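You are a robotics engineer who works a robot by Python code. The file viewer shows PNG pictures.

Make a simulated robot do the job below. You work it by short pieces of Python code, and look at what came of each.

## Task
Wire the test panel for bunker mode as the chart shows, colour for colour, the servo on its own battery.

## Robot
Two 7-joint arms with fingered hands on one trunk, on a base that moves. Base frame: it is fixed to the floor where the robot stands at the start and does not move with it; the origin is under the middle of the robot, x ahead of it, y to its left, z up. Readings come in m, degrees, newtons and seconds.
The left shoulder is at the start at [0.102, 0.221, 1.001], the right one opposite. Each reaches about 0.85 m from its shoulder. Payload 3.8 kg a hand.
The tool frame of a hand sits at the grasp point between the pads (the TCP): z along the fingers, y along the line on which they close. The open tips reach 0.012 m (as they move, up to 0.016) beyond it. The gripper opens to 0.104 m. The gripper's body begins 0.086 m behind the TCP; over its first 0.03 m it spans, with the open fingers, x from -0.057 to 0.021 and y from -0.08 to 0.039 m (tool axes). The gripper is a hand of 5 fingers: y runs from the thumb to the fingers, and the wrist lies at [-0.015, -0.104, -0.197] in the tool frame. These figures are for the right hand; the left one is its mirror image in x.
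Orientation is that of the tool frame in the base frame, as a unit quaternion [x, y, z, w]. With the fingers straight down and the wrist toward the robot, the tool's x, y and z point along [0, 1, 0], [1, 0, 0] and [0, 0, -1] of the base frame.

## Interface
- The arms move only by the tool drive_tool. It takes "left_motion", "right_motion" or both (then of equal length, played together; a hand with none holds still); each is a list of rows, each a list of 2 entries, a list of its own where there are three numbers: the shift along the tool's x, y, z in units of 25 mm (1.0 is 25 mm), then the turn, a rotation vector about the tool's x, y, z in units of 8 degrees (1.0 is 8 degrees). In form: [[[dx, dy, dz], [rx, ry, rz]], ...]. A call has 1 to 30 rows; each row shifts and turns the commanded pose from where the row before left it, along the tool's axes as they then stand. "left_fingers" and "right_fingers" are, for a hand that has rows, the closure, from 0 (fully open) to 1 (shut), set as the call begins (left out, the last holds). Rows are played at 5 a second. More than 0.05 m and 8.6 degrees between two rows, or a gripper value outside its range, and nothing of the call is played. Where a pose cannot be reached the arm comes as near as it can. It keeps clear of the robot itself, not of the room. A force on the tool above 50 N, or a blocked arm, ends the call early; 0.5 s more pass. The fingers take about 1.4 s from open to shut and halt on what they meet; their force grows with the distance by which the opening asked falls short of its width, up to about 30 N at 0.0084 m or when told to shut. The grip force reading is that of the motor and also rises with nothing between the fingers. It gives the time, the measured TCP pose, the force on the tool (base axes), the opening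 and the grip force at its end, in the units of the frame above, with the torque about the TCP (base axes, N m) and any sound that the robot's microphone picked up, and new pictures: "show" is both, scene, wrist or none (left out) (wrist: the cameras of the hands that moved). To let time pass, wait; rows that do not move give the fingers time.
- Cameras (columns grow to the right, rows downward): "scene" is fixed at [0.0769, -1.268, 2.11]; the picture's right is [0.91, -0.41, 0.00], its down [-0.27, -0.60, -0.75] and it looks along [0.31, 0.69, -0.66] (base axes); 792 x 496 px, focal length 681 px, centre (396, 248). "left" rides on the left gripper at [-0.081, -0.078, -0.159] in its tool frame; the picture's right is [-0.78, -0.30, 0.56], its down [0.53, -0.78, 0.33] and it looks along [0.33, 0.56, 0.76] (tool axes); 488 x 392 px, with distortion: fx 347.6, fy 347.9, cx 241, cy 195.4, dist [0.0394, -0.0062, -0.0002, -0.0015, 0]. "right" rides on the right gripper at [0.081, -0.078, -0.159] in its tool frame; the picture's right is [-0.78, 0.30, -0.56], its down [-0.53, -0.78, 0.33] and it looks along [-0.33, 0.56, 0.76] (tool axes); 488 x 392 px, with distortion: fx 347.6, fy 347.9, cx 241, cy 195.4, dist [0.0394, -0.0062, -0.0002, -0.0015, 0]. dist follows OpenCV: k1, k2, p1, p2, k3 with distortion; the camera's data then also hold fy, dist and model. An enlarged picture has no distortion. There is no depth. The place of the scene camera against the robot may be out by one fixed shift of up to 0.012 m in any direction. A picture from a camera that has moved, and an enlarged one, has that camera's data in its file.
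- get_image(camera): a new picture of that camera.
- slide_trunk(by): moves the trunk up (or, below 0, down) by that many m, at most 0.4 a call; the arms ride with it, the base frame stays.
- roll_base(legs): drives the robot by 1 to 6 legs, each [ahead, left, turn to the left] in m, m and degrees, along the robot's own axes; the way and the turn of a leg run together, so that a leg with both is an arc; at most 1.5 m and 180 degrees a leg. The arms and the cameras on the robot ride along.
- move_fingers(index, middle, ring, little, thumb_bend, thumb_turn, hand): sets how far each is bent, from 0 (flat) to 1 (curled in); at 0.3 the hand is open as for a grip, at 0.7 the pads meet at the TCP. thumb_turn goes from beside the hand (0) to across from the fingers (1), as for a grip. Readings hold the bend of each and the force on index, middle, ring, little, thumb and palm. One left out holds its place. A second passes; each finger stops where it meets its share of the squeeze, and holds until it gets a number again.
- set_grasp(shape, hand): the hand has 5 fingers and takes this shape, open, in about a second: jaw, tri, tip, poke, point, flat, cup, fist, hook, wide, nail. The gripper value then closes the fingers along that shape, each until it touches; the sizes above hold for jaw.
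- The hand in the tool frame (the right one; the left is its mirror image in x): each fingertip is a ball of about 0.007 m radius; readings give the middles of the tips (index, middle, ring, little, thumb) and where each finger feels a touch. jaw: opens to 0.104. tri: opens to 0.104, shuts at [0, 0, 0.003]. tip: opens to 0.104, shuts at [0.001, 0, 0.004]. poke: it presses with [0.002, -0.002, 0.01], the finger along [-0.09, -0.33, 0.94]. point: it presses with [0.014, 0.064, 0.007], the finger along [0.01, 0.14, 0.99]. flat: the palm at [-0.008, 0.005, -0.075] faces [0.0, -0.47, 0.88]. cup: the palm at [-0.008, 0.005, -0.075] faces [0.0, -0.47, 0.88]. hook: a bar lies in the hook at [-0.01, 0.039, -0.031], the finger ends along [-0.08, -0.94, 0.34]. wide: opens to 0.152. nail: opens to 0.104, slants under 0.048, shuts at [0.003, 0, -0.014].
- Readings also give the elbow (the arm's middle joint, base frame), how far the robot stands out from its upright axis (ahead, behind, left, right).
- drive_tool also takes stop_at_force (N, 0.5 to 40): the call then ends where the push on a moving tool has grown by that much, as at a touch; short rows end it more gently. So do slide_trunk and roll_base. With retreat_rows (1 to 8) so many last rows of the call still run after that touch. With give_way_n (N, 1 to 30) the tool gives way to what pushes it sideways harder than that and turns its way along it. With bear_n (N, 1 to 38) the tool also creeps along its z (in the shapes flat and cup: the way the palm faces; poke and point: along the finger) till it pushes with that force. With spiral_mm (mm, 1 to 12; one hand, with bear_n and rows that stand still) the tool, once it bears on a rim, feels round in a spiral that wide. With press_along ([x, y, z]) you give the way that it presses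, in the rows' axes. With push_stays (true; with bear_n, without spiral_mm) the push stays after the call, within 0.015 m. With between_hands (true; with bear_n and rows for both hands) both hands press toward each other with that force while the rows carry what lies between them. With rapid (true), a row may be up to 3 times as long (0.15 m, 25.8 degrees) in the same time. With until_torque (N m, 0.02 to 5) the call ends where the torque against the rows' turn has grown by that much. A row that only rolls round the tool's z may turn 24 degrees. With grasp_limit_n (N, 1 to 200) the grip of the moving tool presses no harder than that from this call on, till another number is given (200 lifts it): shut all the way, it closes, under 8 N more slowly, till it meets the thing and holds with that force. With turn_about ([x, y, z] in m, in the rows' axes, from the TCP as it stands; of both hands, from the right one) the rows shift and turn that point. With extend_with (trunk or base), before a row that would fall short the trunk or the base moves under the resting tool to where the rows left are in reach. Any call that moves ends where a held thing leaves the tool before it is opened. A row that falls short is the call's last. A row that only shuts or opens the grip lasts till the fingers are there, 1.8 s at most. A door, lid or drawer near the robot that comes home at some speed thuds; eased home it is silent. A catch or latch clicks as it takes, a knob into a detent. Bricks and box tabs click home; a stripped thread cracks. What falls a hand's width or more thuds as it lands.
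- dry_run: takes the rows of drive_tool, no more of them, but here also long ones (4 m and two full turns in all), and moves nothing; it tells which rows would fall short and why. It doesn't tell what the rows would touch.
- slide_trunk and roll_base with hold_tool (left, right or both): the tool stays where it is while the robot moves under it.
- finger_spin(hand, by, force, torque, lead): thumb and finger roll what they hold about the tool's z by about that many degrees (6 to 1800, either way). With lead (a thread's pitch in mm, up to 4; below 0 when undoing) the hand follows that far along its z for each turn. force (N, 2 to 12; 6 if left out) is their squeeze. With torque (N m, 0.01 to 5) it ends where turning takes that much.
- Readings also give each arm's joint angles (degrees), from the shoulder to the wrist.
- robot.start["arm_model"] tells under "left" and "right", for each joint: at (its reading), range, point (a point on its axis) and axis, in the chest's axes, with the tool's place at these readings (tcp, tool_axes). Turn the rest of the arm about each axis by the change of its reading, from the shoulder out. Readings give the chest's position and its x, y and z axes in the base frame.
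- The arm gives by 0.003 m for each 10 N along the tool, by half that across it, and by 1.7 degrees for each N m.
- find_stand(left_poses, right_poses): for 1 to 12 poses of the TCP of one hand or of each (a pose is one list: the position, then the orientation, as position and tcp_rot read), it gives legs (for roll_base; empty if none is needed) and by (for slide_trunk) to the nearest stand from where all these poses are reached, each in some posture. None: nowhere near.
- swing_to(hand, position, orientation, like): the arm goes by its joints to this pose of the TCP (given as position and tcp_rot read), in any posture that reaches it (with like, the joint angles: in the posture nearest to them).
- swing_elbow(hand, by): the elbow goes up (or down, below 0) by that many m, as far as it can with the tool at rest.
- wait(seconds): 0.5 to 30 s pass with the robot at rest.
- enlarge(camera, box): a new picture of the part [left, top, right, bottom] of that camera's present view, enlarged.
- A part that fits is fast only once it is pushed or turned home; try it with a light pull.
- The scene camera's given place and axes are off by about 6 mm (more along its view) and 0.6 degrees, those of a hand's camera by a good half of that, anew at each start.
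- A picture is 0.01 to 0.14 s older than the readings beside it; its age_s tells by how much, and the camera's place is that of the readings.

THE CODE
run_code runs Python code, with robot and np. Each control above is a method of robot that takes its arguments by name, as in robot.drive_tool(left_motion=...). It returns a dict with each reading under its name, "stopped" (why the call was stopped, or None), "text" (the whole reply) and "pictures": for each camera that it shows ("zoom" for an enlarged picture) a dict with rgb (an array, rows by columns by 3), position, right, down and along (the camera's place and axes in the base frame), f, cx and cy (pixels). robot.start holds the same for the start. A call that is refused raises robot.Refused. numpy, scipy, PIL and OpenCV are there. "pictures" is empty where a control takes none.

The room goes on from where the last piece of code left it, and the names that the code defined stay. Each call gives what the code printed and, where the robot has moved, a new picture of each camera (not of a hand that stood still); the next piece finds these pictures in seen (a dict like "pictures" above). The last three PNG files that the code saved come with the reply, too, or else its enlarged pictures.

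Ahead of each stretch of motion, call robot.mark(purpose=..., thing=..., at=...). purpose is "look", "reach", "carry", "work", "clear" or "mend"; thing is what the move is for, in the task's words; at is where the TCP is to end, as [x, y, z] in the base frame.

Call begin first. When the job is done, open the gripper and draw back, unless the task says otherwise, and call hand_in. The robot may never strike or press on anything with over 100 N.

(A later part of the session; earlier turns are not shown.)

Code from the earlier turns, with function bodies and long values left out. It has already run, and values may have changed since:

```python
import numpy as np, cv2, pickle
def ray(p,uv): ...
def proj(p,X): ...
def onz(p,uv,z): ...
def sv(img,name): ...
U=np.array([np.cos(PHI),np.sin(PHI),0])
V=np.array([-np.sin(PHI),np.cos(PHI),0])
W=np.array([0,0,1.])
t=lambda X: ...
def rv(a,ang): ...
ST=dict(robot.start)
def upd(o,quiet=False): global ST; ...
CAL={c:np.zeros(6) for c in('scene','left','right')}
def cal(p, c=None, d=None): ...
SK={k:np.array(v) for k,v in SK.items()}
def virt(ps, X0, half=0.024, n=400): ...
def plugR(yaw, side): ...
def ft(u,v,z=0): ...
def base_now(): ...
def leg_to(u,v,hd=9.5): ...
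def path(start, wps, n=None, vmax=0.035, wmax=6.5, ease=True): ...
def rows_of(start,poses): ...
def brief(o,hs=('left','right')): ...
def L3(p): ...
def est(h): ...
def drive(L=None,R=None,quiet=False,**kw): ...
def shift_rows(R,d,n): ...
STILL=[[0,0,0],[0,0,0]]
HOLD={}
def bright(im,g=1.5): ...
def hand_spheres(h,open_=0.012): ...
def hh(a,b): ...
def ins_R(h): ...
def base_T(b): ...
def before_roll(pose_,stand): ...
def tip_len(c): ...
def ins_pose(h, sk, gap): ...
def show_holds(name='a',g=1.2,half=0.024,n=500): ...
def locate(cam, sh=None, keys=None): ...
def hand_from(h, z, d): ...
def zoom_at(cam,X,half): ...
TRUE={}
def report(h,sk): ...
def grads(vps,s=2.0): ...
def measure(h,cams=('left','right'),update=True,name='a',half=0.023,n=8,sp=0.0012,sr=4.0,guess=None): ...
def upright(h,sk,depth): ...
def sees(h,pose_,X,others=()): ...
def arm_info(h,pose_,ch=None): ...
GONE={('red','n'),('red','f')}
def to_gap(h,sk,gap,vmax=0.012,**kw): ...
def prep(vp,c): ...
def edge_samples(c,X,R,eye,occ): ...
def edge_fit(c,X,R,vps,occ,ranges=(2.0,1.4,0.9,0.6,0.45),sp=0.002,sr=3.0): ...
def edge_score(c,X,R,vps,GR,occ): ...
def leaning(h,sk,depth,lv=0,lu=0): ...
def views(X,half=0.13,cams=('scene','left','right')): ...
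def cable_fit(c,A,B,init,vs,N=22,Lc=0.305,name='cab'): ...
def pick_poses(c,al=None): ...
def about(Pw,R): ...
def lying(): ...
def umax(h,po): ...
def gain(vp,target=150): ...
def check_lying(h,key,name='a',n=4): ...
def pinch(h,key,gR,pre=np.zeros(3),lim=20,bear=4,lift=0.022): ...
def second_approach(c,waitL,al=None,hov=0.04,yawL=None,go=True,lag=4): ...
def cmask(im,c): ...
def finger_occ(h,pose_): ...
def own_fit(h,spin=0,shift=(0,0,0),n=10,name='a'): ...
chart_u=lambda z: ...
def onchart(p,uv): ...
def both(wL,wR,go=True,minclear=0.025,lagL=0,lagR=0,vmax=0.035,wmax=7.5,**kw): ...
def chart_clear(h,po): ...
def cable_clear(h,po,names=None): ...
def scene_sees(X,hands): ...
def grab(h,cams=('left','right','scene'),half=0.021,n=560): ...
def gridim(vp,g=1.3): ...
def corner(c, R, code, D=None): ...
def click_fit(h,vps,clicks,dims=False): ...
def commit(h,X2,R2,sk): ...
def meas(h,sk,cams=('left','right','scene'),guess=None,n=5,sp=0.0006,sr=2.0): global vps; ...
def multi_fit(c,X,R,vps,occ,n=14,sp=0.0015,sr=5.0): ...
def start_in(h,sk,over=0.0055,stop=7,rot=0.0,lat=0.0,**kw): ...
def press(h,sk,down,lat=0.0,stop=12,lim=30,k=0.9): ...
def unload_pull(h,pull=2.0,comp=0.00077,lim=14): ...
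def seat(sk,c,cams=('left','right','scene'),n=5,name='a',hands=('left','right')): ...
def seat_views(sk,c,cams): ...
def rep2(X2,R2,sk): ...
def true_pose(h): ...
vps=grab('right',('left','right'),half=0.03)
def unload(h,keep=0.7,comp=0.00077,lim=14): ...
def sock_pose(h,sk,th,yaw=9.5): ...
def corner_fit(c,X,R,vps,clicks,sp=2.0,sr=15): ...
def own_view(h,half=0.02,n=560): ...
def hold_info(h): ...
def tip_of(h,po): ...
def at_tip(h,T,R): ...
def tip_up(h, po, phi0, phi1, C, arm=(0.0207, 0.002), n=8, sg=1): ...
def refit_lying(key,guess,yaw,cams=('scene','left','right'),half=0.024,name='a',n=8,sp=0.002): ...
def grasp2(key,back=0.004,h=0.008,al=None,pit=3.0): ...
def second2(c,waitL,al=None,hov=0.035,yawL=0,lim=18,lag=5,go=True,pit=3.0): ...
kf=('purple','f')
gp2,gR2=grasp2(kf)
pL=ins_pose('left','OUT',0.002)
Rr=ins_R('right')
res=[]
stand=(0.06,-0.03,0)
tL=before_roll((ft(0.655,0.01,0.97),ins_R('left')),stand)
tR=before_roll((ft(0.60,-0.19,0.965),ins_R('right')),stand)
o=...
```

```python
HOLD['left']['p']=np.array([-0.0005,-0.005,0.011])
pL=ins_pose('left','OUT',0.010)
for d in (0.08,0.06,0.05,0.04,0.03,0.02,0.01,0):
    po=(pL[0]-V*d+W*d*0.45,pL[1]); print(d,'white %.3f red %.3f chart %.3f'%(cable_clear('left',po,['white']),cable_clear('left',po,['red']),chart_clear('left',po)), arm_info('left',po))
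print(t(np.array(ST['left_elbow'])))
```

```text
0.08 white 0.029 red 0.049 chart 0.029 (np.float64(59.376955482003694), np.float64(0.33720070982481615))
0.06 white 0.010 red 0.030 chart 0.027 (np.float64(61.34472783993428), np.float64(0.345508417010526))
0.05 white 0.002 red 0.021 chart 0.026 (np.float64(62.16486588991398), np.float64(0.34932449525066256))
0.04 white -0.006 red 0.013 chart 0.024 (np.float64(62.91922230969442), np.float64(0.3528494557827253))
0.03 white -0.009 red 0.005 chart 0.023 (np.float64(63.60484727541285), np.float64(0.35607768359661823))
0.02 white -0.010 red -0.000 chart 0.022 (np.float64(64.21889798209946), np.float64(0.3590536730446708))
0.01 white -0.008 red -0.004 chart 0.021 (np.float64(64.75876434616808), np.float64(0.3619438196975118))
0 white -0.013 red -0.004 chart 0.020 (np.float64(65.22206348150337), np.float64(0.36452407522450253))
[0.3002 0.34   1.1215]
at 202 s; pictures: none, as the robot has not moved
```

```python
robot.mark(purpose='carry',thing='purple plug to HIT SENSOR OUT',at=L3(ins_pose('left','OUT',-0.006)[0]))
hov=(pL[0]-V*0.05+W*0.02,pL[1]); waitR=(ft(0.60,-0.07,0.945),ins_R('right'))
o=both([hov],[waitR])
meas('left','OUT')
```

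```text
6 rows; hands clear 0.134; apart 0.168..0.204; chart 0.025 0.124; every row is in reach
t 203.5 stopped None
  left p [0.6725, 0.1839, 0.9324] F [1.0, -0.3, -0.5] T [0.01, -0.02, 0.0] w 0.0048 gf 18.0 ff [17.0, 0.0, 0.0, 0.0, 17.0, 0.0]
     q [57.4, 36.3, -62.2, 75.9, 61.9, -40.5, 47.8] elbow(t) [0.3  0.34 1.12] tips [-0.0013, 0.0075, 0.0035] [0.0003, -0.0137, 0.0034]
  right p [0.6032, 0.0329, 0.9442] F [0.0, -0.3, -0.7] T [-0.01, -0.03, 0.01] w 0.0099 gf 8.4 ff [7.5, 0.0, 0.0, 0.0, 7.3, 0.0]
     q [65.1, 46.4, -83.0, 101.4, 41.5, -34.8, 87.9] elbow(t) [ 0.29 -0.45  1.15] tips [0.001, 0.0112, 0.0043] [0.0002, -0.0118, 0.0027]
  extra {'left_touch': [[-0.0012, 0.0046, 0.0038], None, None, None, [0.0006, -0.0084, 0.0035]], 'right_touch': [[0.0008, 0.006, 0.0041], None, None, None, [0.0009, -0.0076, 0.004]], "left joints allow a turn about the tool's z of": [70.0, -90.0], "right joints allow a turn about the tool's z of": [150.0, -130.0]}
left located on 2 marks: shift [-0.3 -0.3 -0.2] turn [ 0.01 -0.02 -0.02] rms 0.29
right located on 6 marks: shift [-0.2 -0.4 -0.3] turn [0.06 0.07 0.09] rms 0.92
scores [278, 277, 277, 276, 275]
change mm [-0.04  0.5   0.55] deg [ 2.2  1.9 -3.3]
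tip-socket (u,v,z) mm [ -2.61 -45.95  30.85] axis lean (u,v) deg [-1.9  2.2] yaw -3.5 hand vs reading [-0.1 -0.4 -0.1]
at 204 s; pictures: scene, right, left, a.png
```

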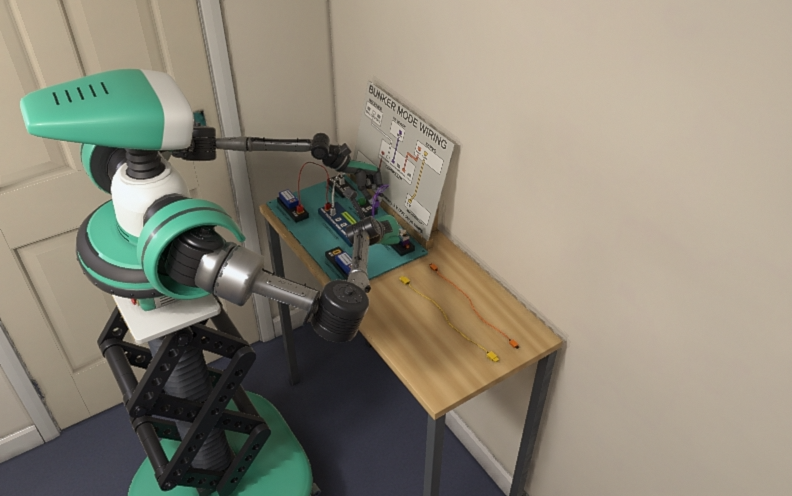

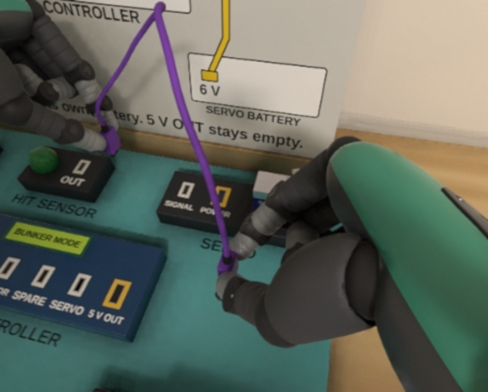

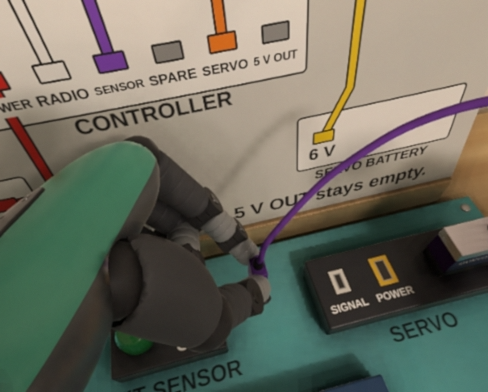

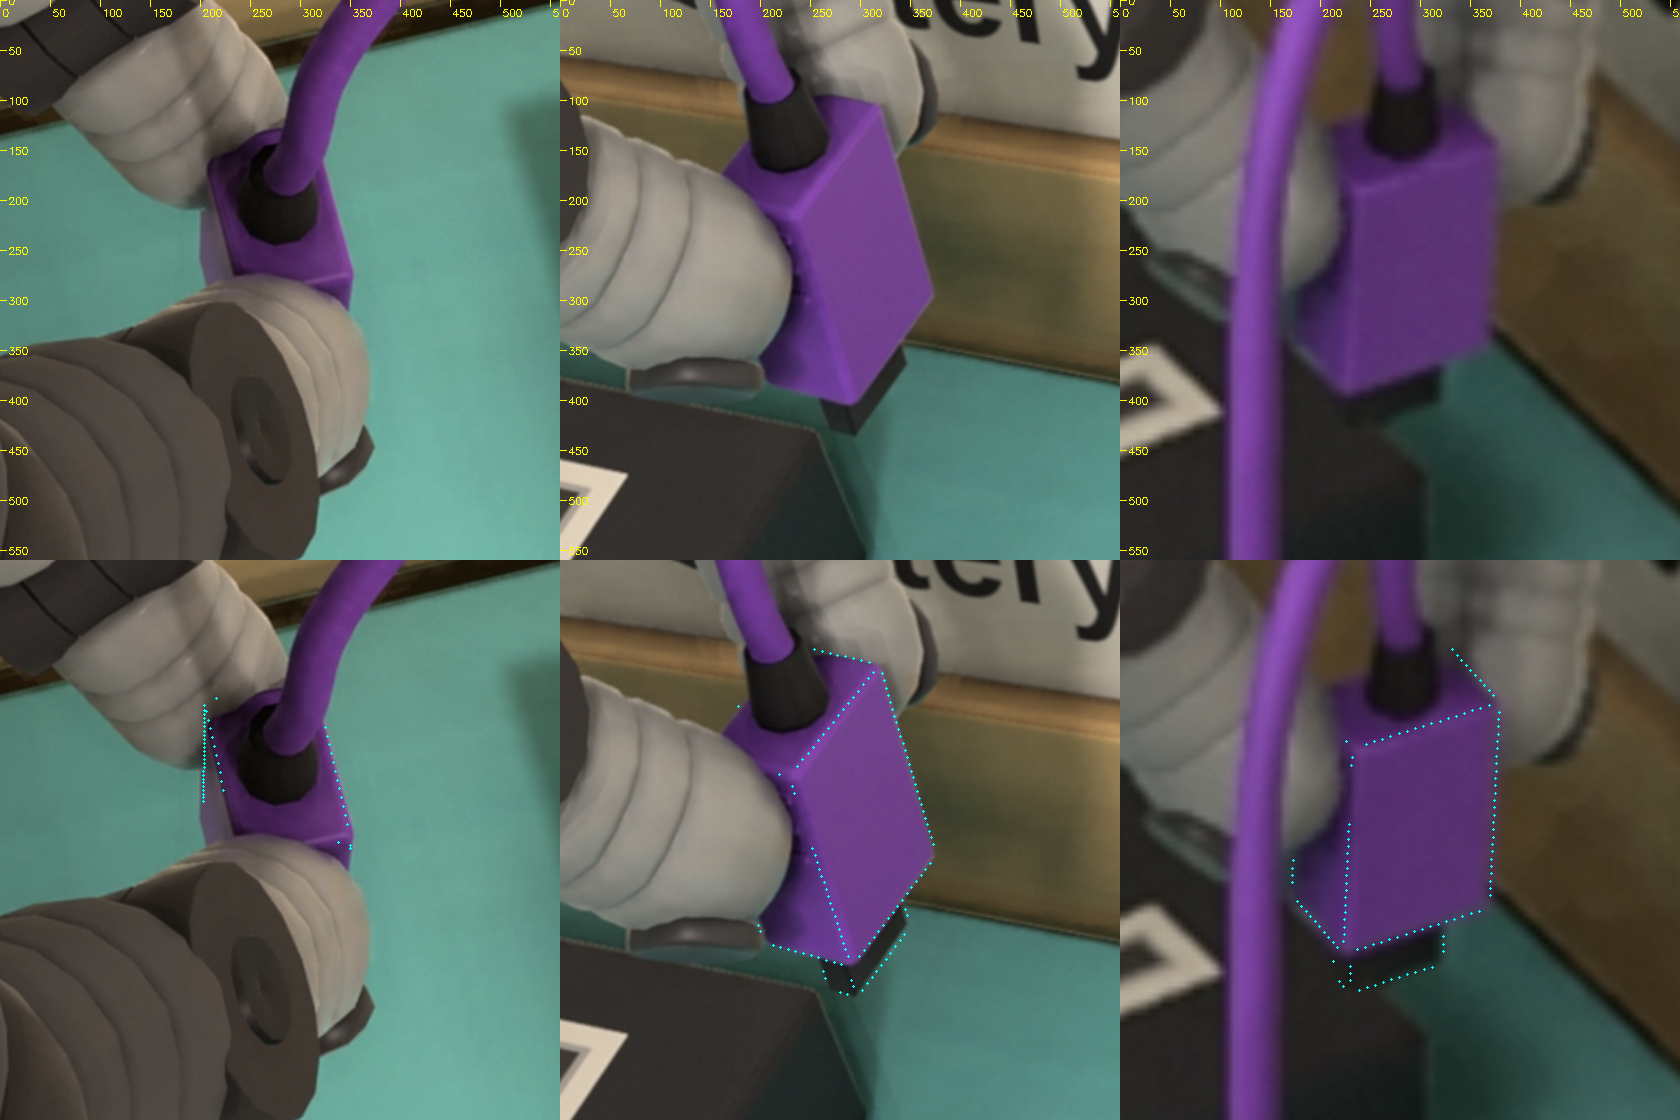

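```python
hold_info('left')
D0=ft(0.693,0.14,0.885); vs=[]
for cam in ('right','scene'):
    z=zoom_at(cam,D0,0.06); d=locate(cam)[0] if cam!='scene' else CAL['scene']; vs.append(virt([cal(z,cam,d)],D0+W*0.02,0.06,700))
sv(np.hstack([gridim(v) for v in vs]),'a')
```

```text
left axis from tool z 35.3 deg, toward y -1.0; width skew x -4.9 z 4.7; pinch in plug (mm) [-5.3 -3.4  4.6]
right located on 6 marks: shift [-0.2 -0.4 -0.3] turn [0.06 0.07 0.09] rms 0.91
at 204 s; pictures: a.png
```

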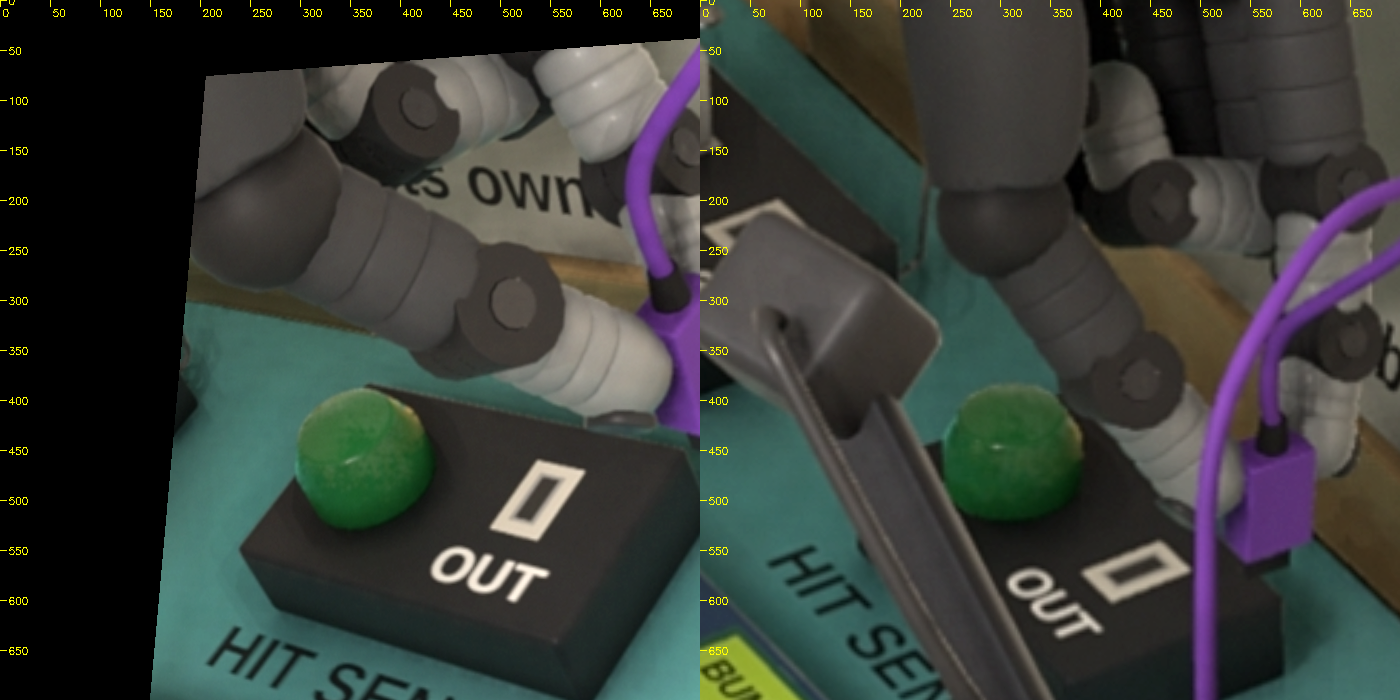

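```python
def tri2(obs):
    A=np.zeros((3,3)); b=np.zeros(3)
    for p,uv in obs:
        o,d=ray(p,uv); M=np.eye(3)-np.outer(d,d); A+=M; b+=M@o
    return np.linalg.solve(A,b)
DOME=tri2([(vs[0],(365,458)),(vs[1],(313,453))]); print(t(DOME), 70*vs[1]['mm'])
# base of the dome from its front rim
print(t(onz(vs[1],(313,521),0.877)), t(onz(vs[0],(355,529),0.877)))
for Dm in (DOME,ft(0.687,0.1435,0.880)):
  for w in (0.008,0.03):
    po=ins_pose('left','OUT',-0.006); S=hand_spheres('left',w); C=po[0]+S[0]@po[1].T; d=np.linalg.norm(C-Dm,axis=1)-S[1]-0.012; i=d.argmin(); print(w,'clear %.4f'%d.min(),S[0][i].round(3),t(C[i]).round(3))
print(t(po[1][:,2]),t(po[1][:,1]))
```

```text
[0.6855 0.1409 0.8854] 12.017167381974248
[0.681 0.134 0.877] [0.676  0.1406 0.877 ]
0.008 clear 0.0069 [-0.    -0.011  0.003] [0.685 0.114 0.893]
0.03 clear 0.0087 [ 0.026  0.    -0.034] [0.69  0.158 0.908]
0.008 clear 0.0113 [-0.    -0.011  0.003] [0.685 0.114 0.893]
0.03 clear 0.0117 [ 0.026  0.    -0.034] [0.69  0.158 0.908]
[ 0.0812 -0.5719 -0.8163] [0.9931 0.1164 0.0173]
at 204 s; pictures: none, as the robot has not moved
```

```python
s=TRUE['left']; g=ins_pose('left','OUT',0.003)
ps=path(s,[(g[0]+W*0.007-V*0.004,g[1]),g],vmax=0.009,wmax=4)
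o=drive(L=rows_of(s,ps),stop_at_force=4)
meas('left','OUT')
z=zoom_at('scene',ft(0.62,0.2,0.95),0.1); sv(bright(z['rgb'],1.2),'b')
```

```text
t 206.5 stopped None
  left p [0.6658, 0.2293, 0.9053] F [-0.2, 0.1, 0.3] T [-0.01, 0.03, 0.01] w 0.0048 gf 17.4 ff [17.0, 0.1, 0.0, 0.0, 17.0, 0.0]
     q [53.1, 40.5, -61.8, 74.5, 64.4, -32.6, 45.8] elbow(t) [0.28 0.36 1.11] tips [-0.0013, 0.0075, 0.0035] [0.0003, -0.0137, 0.0034]
  extra {'left_touch': [[-0.0011, 0.004, 0.0039], None, None, None, [0.0002, -0.0086, 0.0031]], 'right_touch': [[0.0007, 0.0067, 0.0035], None, None, None, [0.0013, -0.0071, 0.003]], "left joints allow a turn about the tool's z of": [10.0, -100.0]}
left located on 2 marks: shift [-0.5  0.4  0. ] turn [ 0.01 -0.01 -0.02] rms 0.27
right located on 5 marks: shift [-0.1 -0.6 -0.4] turn [0.06 0.11 0.09] rms 1.0
scores [267, 265, 264, 264, 263]
change mm [-0.5  -0.03  0.54] deg [ 0.5 -0.   0.2]
tip-socket (u,v,z) mm [-0.67 -1.16  3.3 ] axis lean (u,v) deg [-0.1  0.4] yaw 0.4 hand vs reading [-0.1  0.1 -0.3]
at 207 s; pictures: scene, left, a.png, b.png
```

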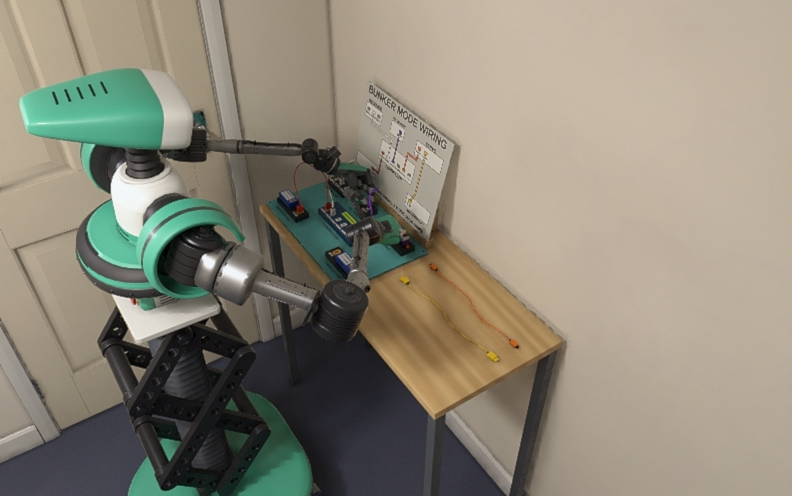

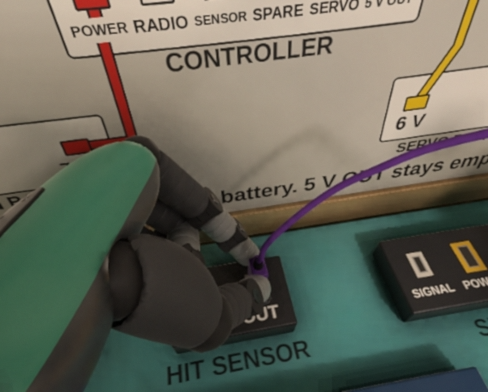

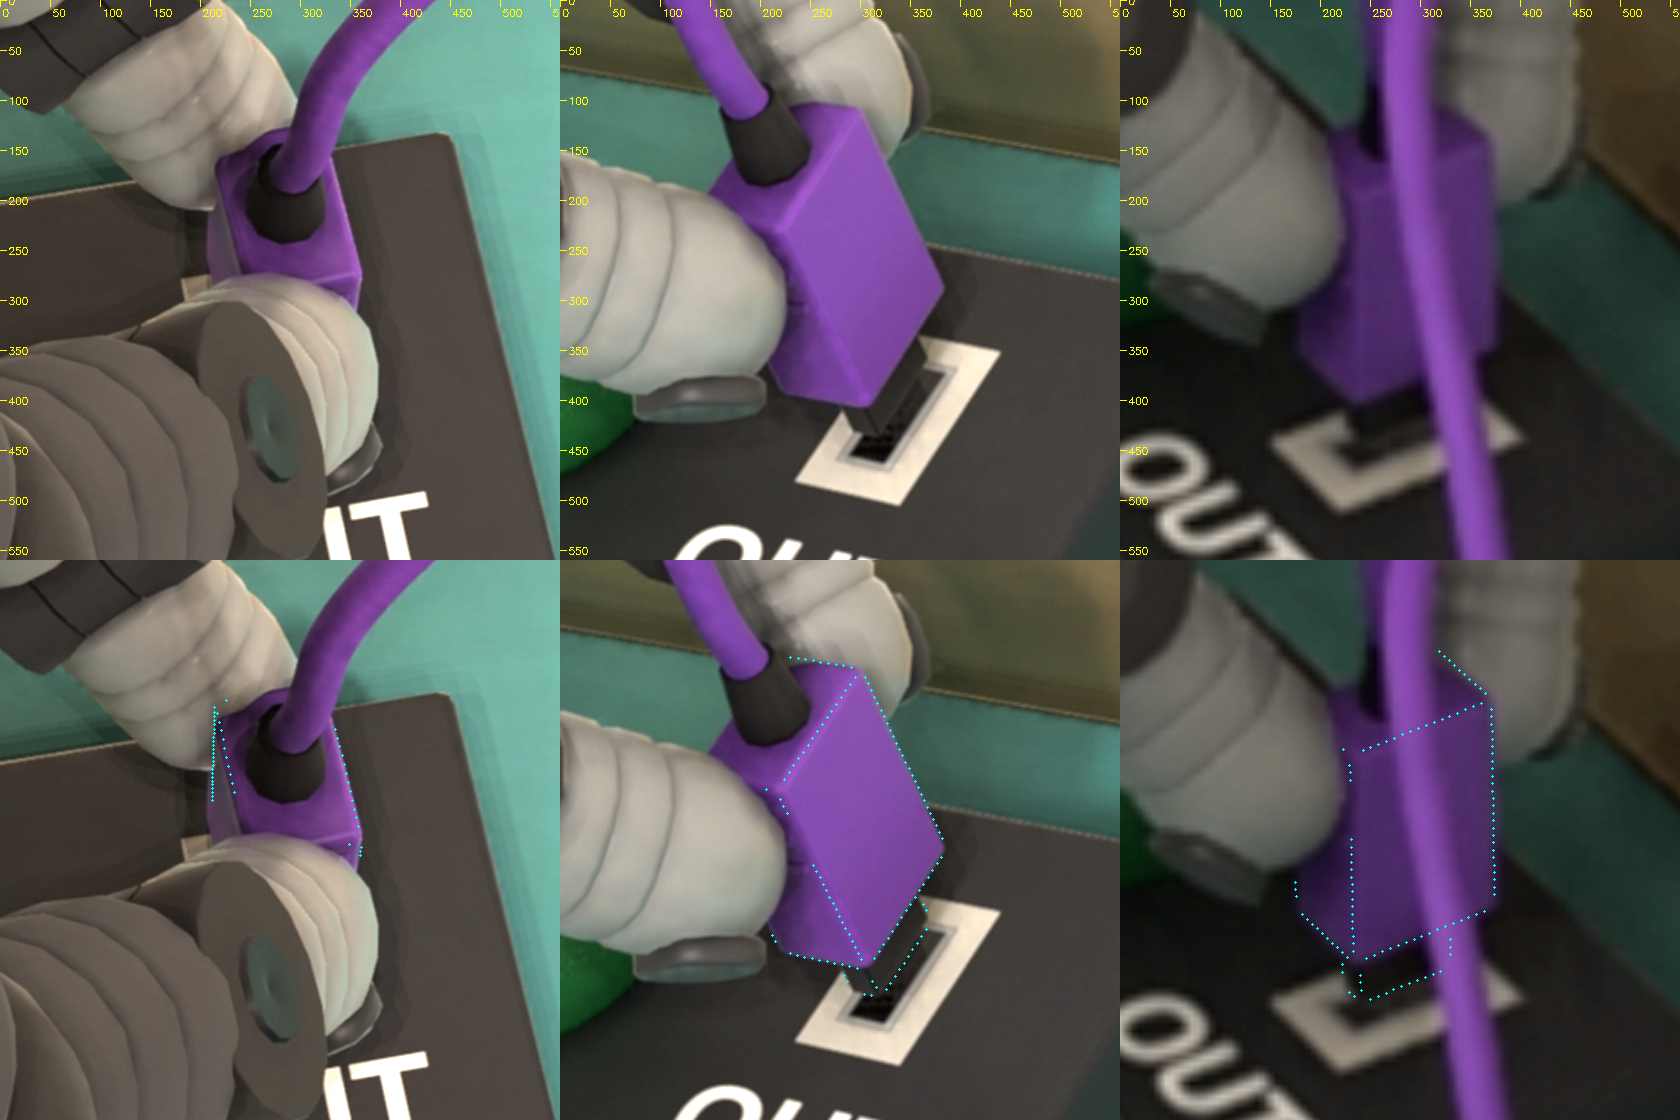

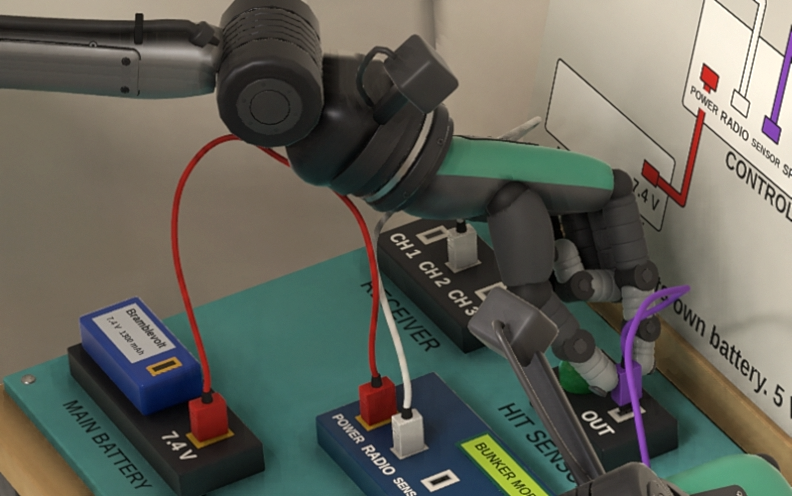

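```python
o=to_gap('left','OUT',0.0013)
meas('left','OUT')
```

```text
t 207.1 stopped None
  left p [0.6684, 0.2297, 0.9028] F [0.2, -0.8, -0.1] T [0.02, 0.02, 0.0] w 0.0048 gf 18.3 ff [17.0, 0.0, 0.0, 0.0, 17.1, 0.0]
     q [53.0, 40.3, -61.7, 73.6, 66.2, -31.7, 43.5] elbow(t) [0.28 0.36 1.11] tips [-0.0013, 0.0075, 0.0035] [0.0003, -0.0137, 0.0034]
  extra {'left_touch': [[-0.0005, 0.0035, 0.0039], None, None, None, [0.0001, -0.0088, 0.0026]], 'right_touch': [[0.0004, 0.0051, 0.0036], None, None, None, [0.0013, -0.0073, 0.0025]], "left joints allow a turn about the tool's z of": [0.0, -90.0]}
left located on 2 marks: shift [-1.6 -0.7 -0. ] turn [ 0.04 -0.05 -0.03] rms 0.22
right located on 5 marks: shift [-0.1 -0.5 -0.5] turn [0.06 0.1  0.08] rms 0.84
scores [286, 285, 285, 284, 277]
change mm [-0.08 -0.45 -0.54] deg [-2.6  1.   0.4]
tip-socket (u,v,z) mm [ 0.79 -1.07  1.64] axis lean (u,v) deg [-0.7 -2.5] yaw 0.2 hand vs reading [-1.3 -0.3  0. ]
at 207 s; pictures: scene, a.png
```

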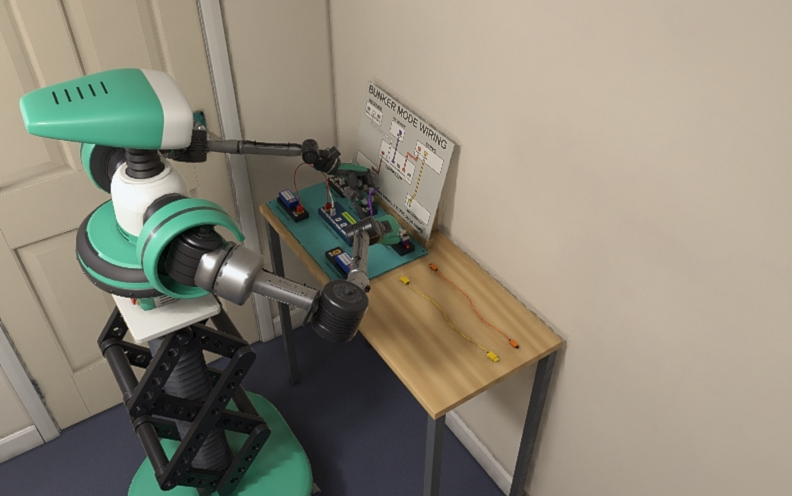

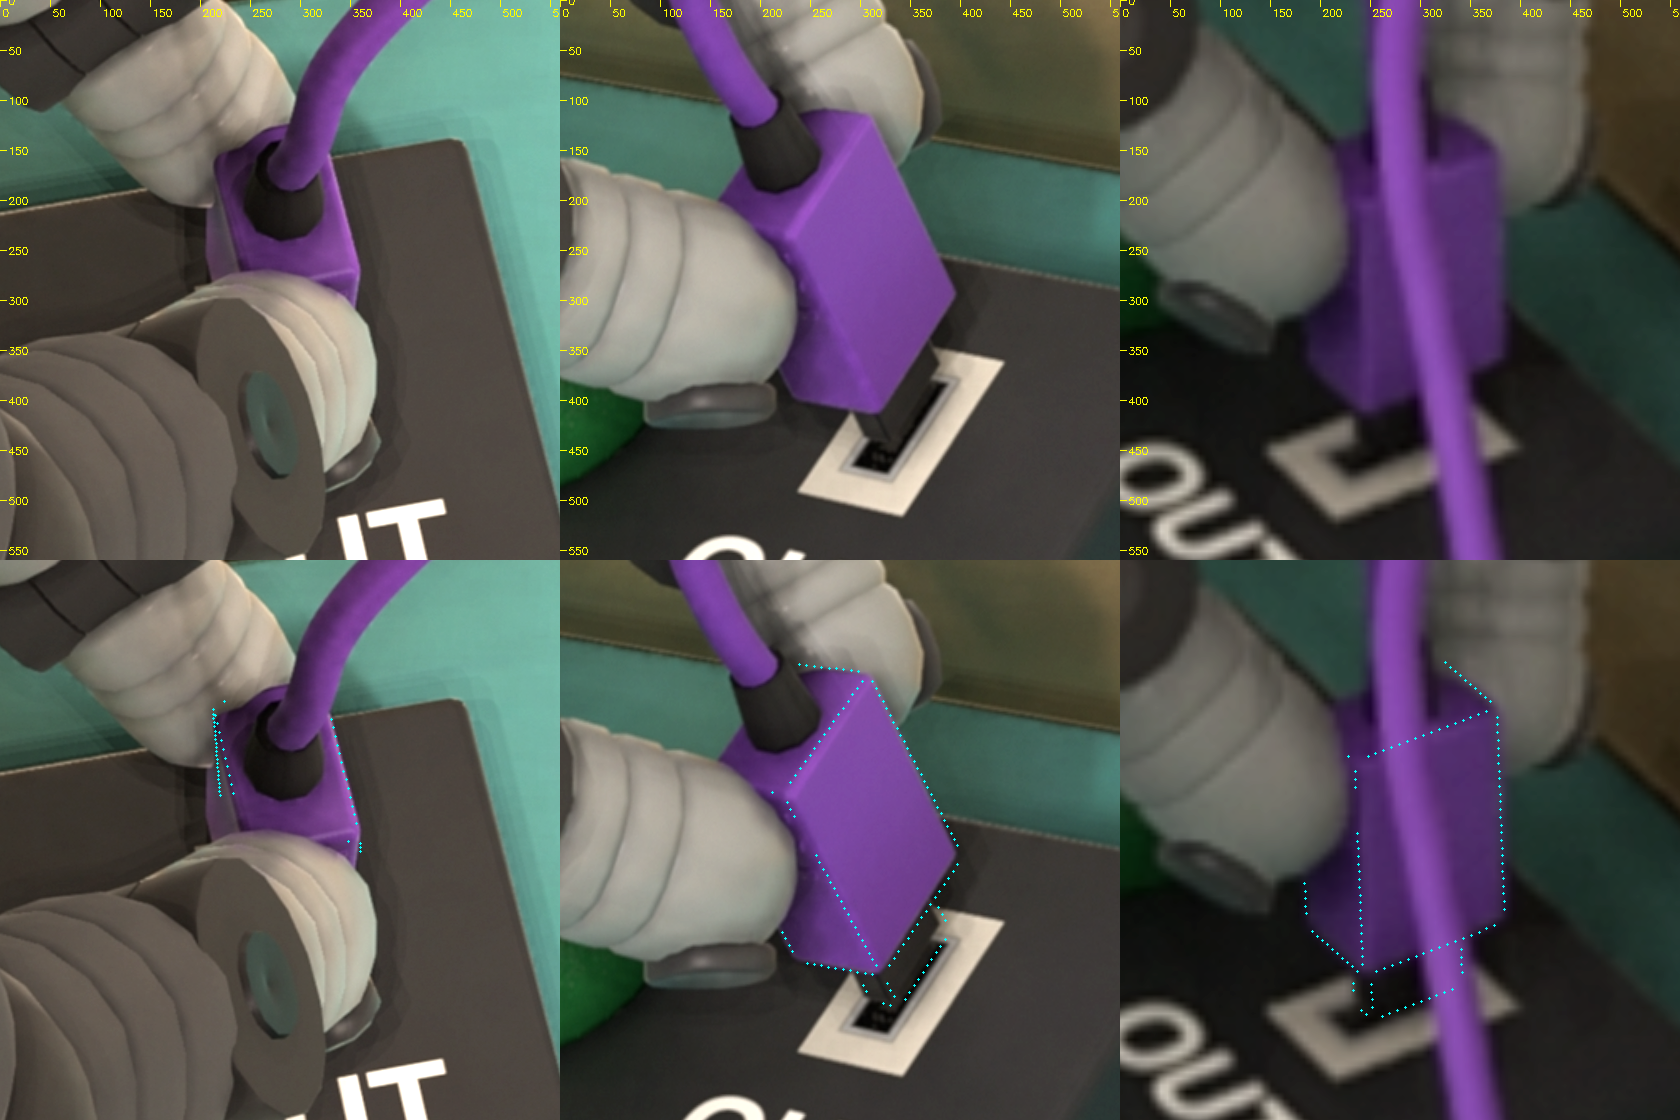

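```python
cl=[{'T++':(215,158),'T--':(359,272),'B++':(206,243)},{'T--':(232,236),'T+-':(308,115),'B--':(318,413),'B+-':(396,295),'B-+':(235,399),'N--':(328,444),'N-+':(306,438),'N+-':(379,365)},{'B--':(240,412),'B+-':(384,355),'T+-':(380,150)}]
X2,R2,D=click_fit('left',vps,cl,dims=True); commit('left',X2,R2,'OUT')
ims=[]
for v in vps:
    im=bright(v['rgb'],1.5)
    for su in '+-':
        for s_ in '+-':
            a=proj(v,X2+R2@corner('purple',R2,'N'+su+s_,D))[0]; cv2.drawMarker(im,tuple(int(x) for x in a),(0,255,255),0,5)
            a=proj(v,SK['OUT']+U*0.004*(1 if su=='+' else -1)+V*0.0013*(1 if s_=='+' else -1))[0]; cv2.drawMarker(im,tuple(int(x) for x in a),(255,0,0),0,5)
    ims.append(cv2.resize(im[280:540,200:460] if v is vps[1] else im[280:540,140:400],None,fx=2.5,fy=2.5))
sv(np.hstack(ims[1:]),'a')
```

```text
click rms mm 0.30 {'L': np.float64(19.8), 'w': np.float64(12.8), 't': np.float64(8.0), 'tl': np.float64(6.4), 'tw': np.float64(8.2), 'tt': np.float64(2.2)}
tip-socket (u,v,z) mm [1.42 0.43 1.2 ] axis lean (u,v) deg [-0.1  1. ] yaw 1.7 hand vs reading [-1.3 -0.3  0. ]
at 207 s; pictures: a.png
```

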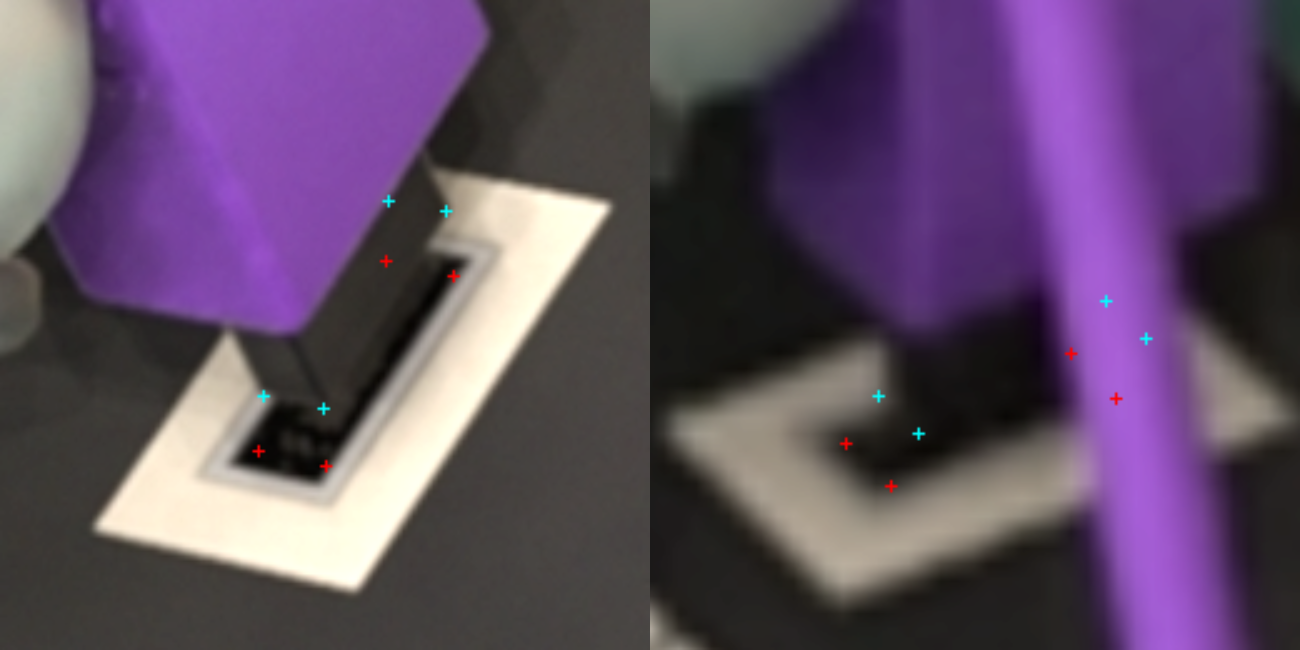

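```python
commit('left',X2+U*(-0.0002)-V*0.0003+W*0.0001,R2,'OUT')
robot.mark(purpose='work',thing='purple plug into HIT SENSOR OUT',at=L3(ins_pose('left','OUT',-0.006)[0]))
o=start_in('left','OUT',lat=-0.1,grasp_limit_n=20); print(t(np.array(o['left_ft_force'])))
meas('left','OUT',guess=leaning('left','OUT',0.002,0,0))
```

```text
tip-socket (u,v,z) mm [1.22 0.13 1.3 ] axis lean (u,v) deg [-0.1  1. ] yaw 1.7 hand vs reading [-1.3 -0.3  0. ]
t 208.9 stopped None
  left p [0.6672, 0.2312, 0.8999] F [-0.7, 2.0, 6.2] T [-0.02, 0.01, 0.0] w 0.0053 gf 20.4 ff [20.7, 0.1, 0.0, 0.0, 21.1, 0.0]
     q [52.5, 40.1, -61.6, 73.3, 66.1, -31.1, 43.2] elbow(t) [0.27 0.36 1.11] tips [-0.0013, 0.0075, 0.0035] [0.0003, -0.0137, 0.0034]
  extra {'left_touch': [[-0.001, 0.0043, 0.0043], None, None, None, [-0.0012, -0.0093, 0.003]], 'right_touch': [[0.0006, 0.0058, 0.0045], None, None, None, [0.0001, -0.0066, 0.0034]], "left joints allow a turn about the tool's z of": [0.0, -100.0]}
[-0.3603  2.0881  6.2   ]
left located on 2 marks: shift [-0.7  0.2  0.7] turn [ 0.01 -0.05 -0.06] rms 0.88
right located on 5 marks: shift [-0.1 -0.5  0.1] turn [0.03 0.05 0.07] rms 0.55
scores [302, 302, 302, 301, 300]
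change mm [-0.25 -0.15  1.42] deg [-2.7 -0.8 -0.8]
tip-socket (u,v,z) mm [ 0.08 -0.55 -0.72] axis lean (u,v) deg [ 1.  -1.8] yaw 1.1 hand vs reading [-0.7 -0.1  0.4]
at 209 s; pictures: scene, left, a.png
```

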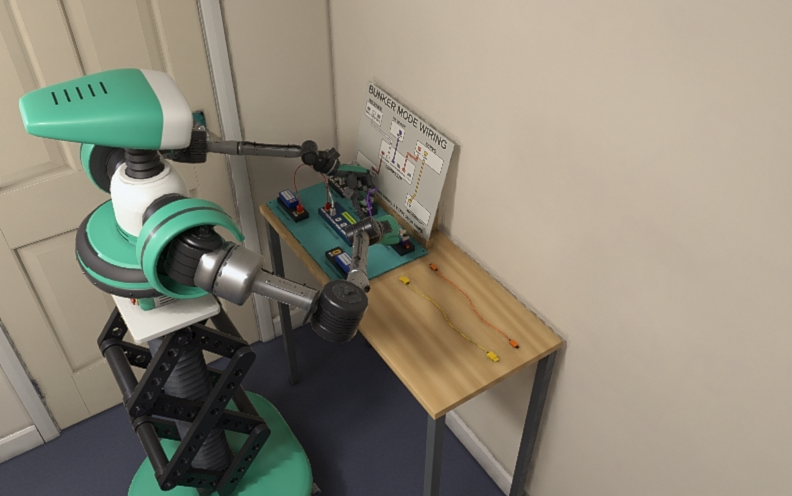

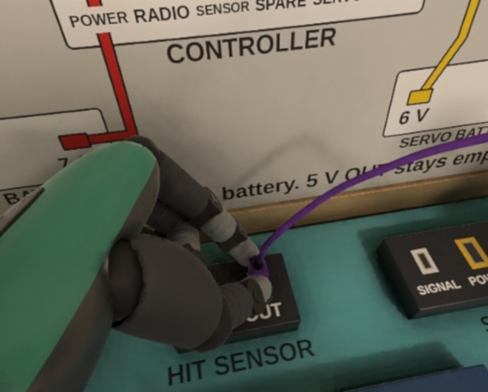

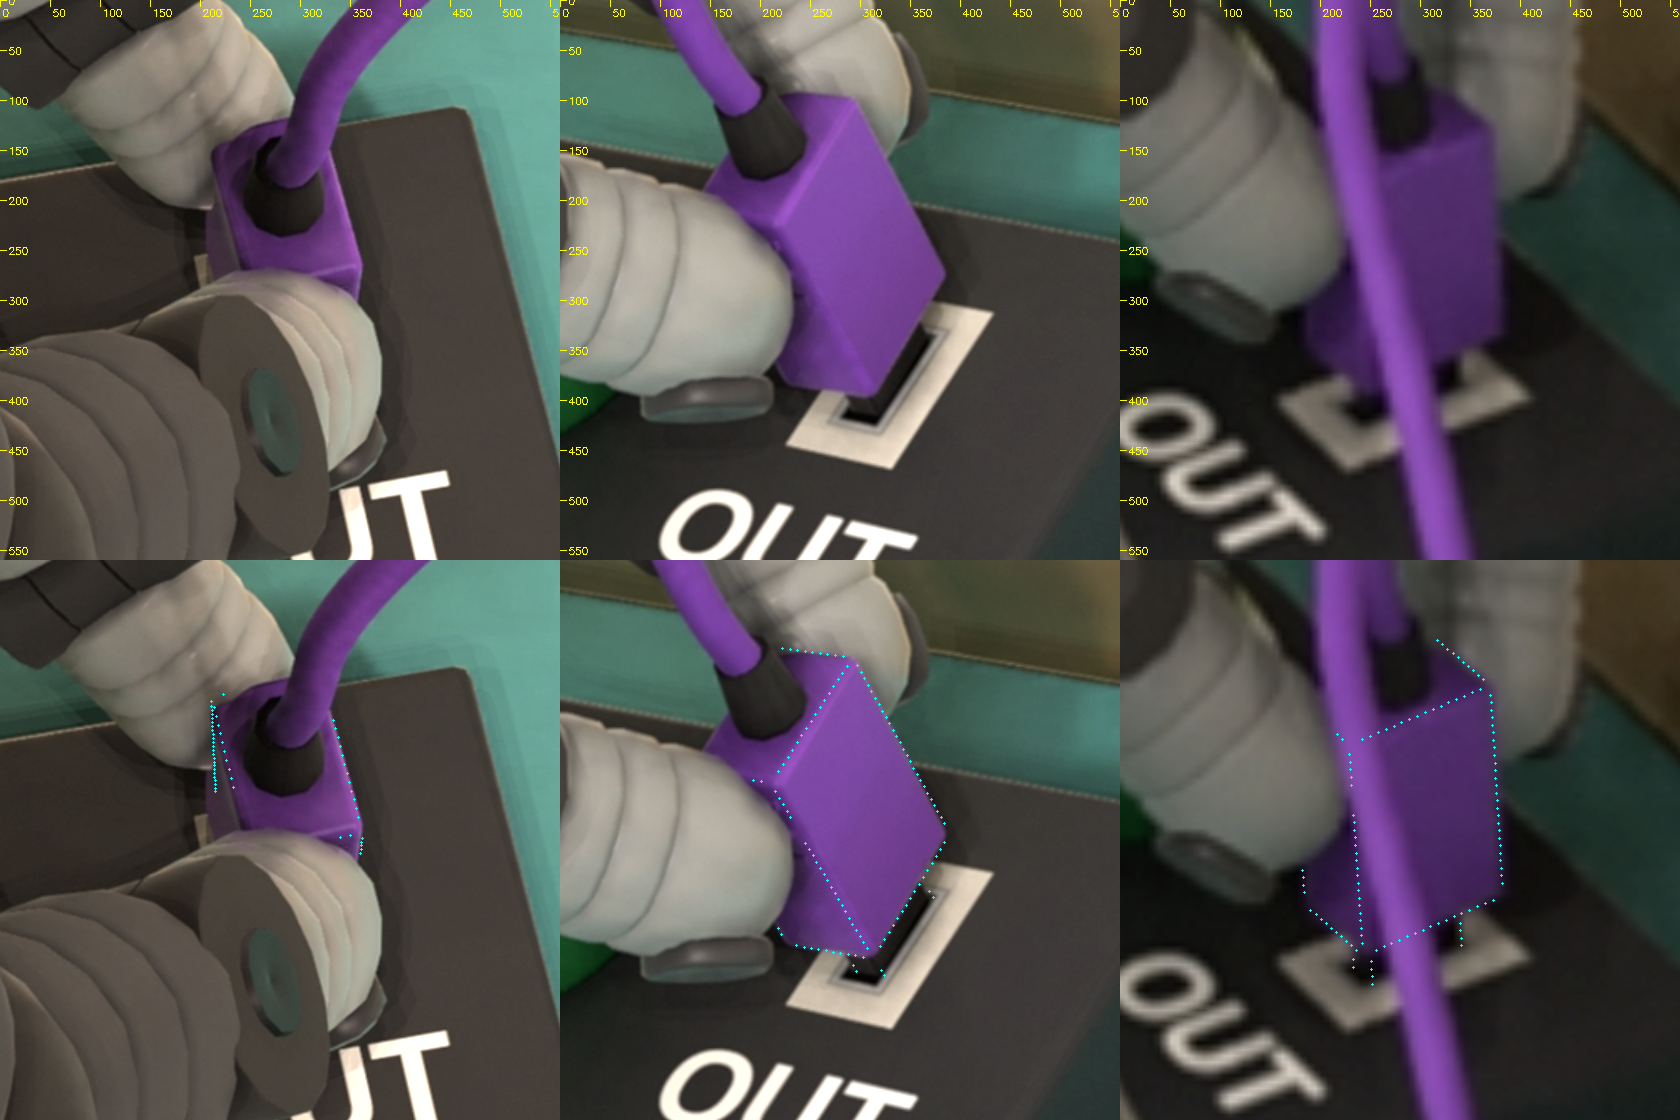

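```python
o=press('left','OUT',0.0125,lat=-0.07,stop=10,lim=26,k=0.4); print(t(np.array(o['left_ft_force'])))
meas('left','OUT',guess=leaning('left','OUT',0.0058,0,0))
```

```text
t 212.3 stopped stopped in row 12 (left hand): the force on the tool changed by as much as was asked; the commanded pose now lies on the row's line, as far along as the tool got
  left p [0.6666, 0.2315, 0.8946] F [-2.2, 0.0, 4.6] T [0.02, -0.01, -0.03] w 0.0046 gf 26.0 ff [25.2, 0.1, 0.0, 0.0, 26.8, 0.0]
     q [52.0, 39.6, -61.4, 72.4, 66.3, -30.7, 42.4] elbow(t) [0.28 0.36 1.11] tips [-0.0007, 0.0073, 0.0044] [-0.001, -0.014, 0.0019]
  extra {'left_touch': [[-0.0016, 0.0038, 0.0043], None, None, None, [-0.0011, -0.0087, 0.0029]], 'right_touch': [[0.0014, 0.006, 0.0039], None, None, None, [0.0016, -0.0069, 0.0031]], "left joints allow a turn about the tool's z of": [0.0, -90.0], 'heard': 'snap', 'stopped in row 12 (left hand)': "the force on the tool changed by as much as was asked; the commanded pose now lies on the row's line, as far along as the tool got"}
[-2.1698  0.3631  4.6   ]
left located on 1 marks: shift [ 0.2  0.4 -0.2] turn [-0.    0.01 -0.  ] rms 0.02
right located on 5 marks: shift [-0.2 -0.4  0. ] turn [0.03 0.04 0.06] rms 0.43
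scores [262, 262, 262, 260, 260]
change mm [ 0.2  -0.29  0.14] deg [0.5 0.9 0.1]
tip-socket (u,v,z) mm [ 0.11 -0.32 -5.97] axis lean (u,v) deg [ 0.1 -1.3] yaw 1.3 hand vs reading [ 0.2  0.1 -0.2]
at 212 s; pictures: scene, left, a.png
```

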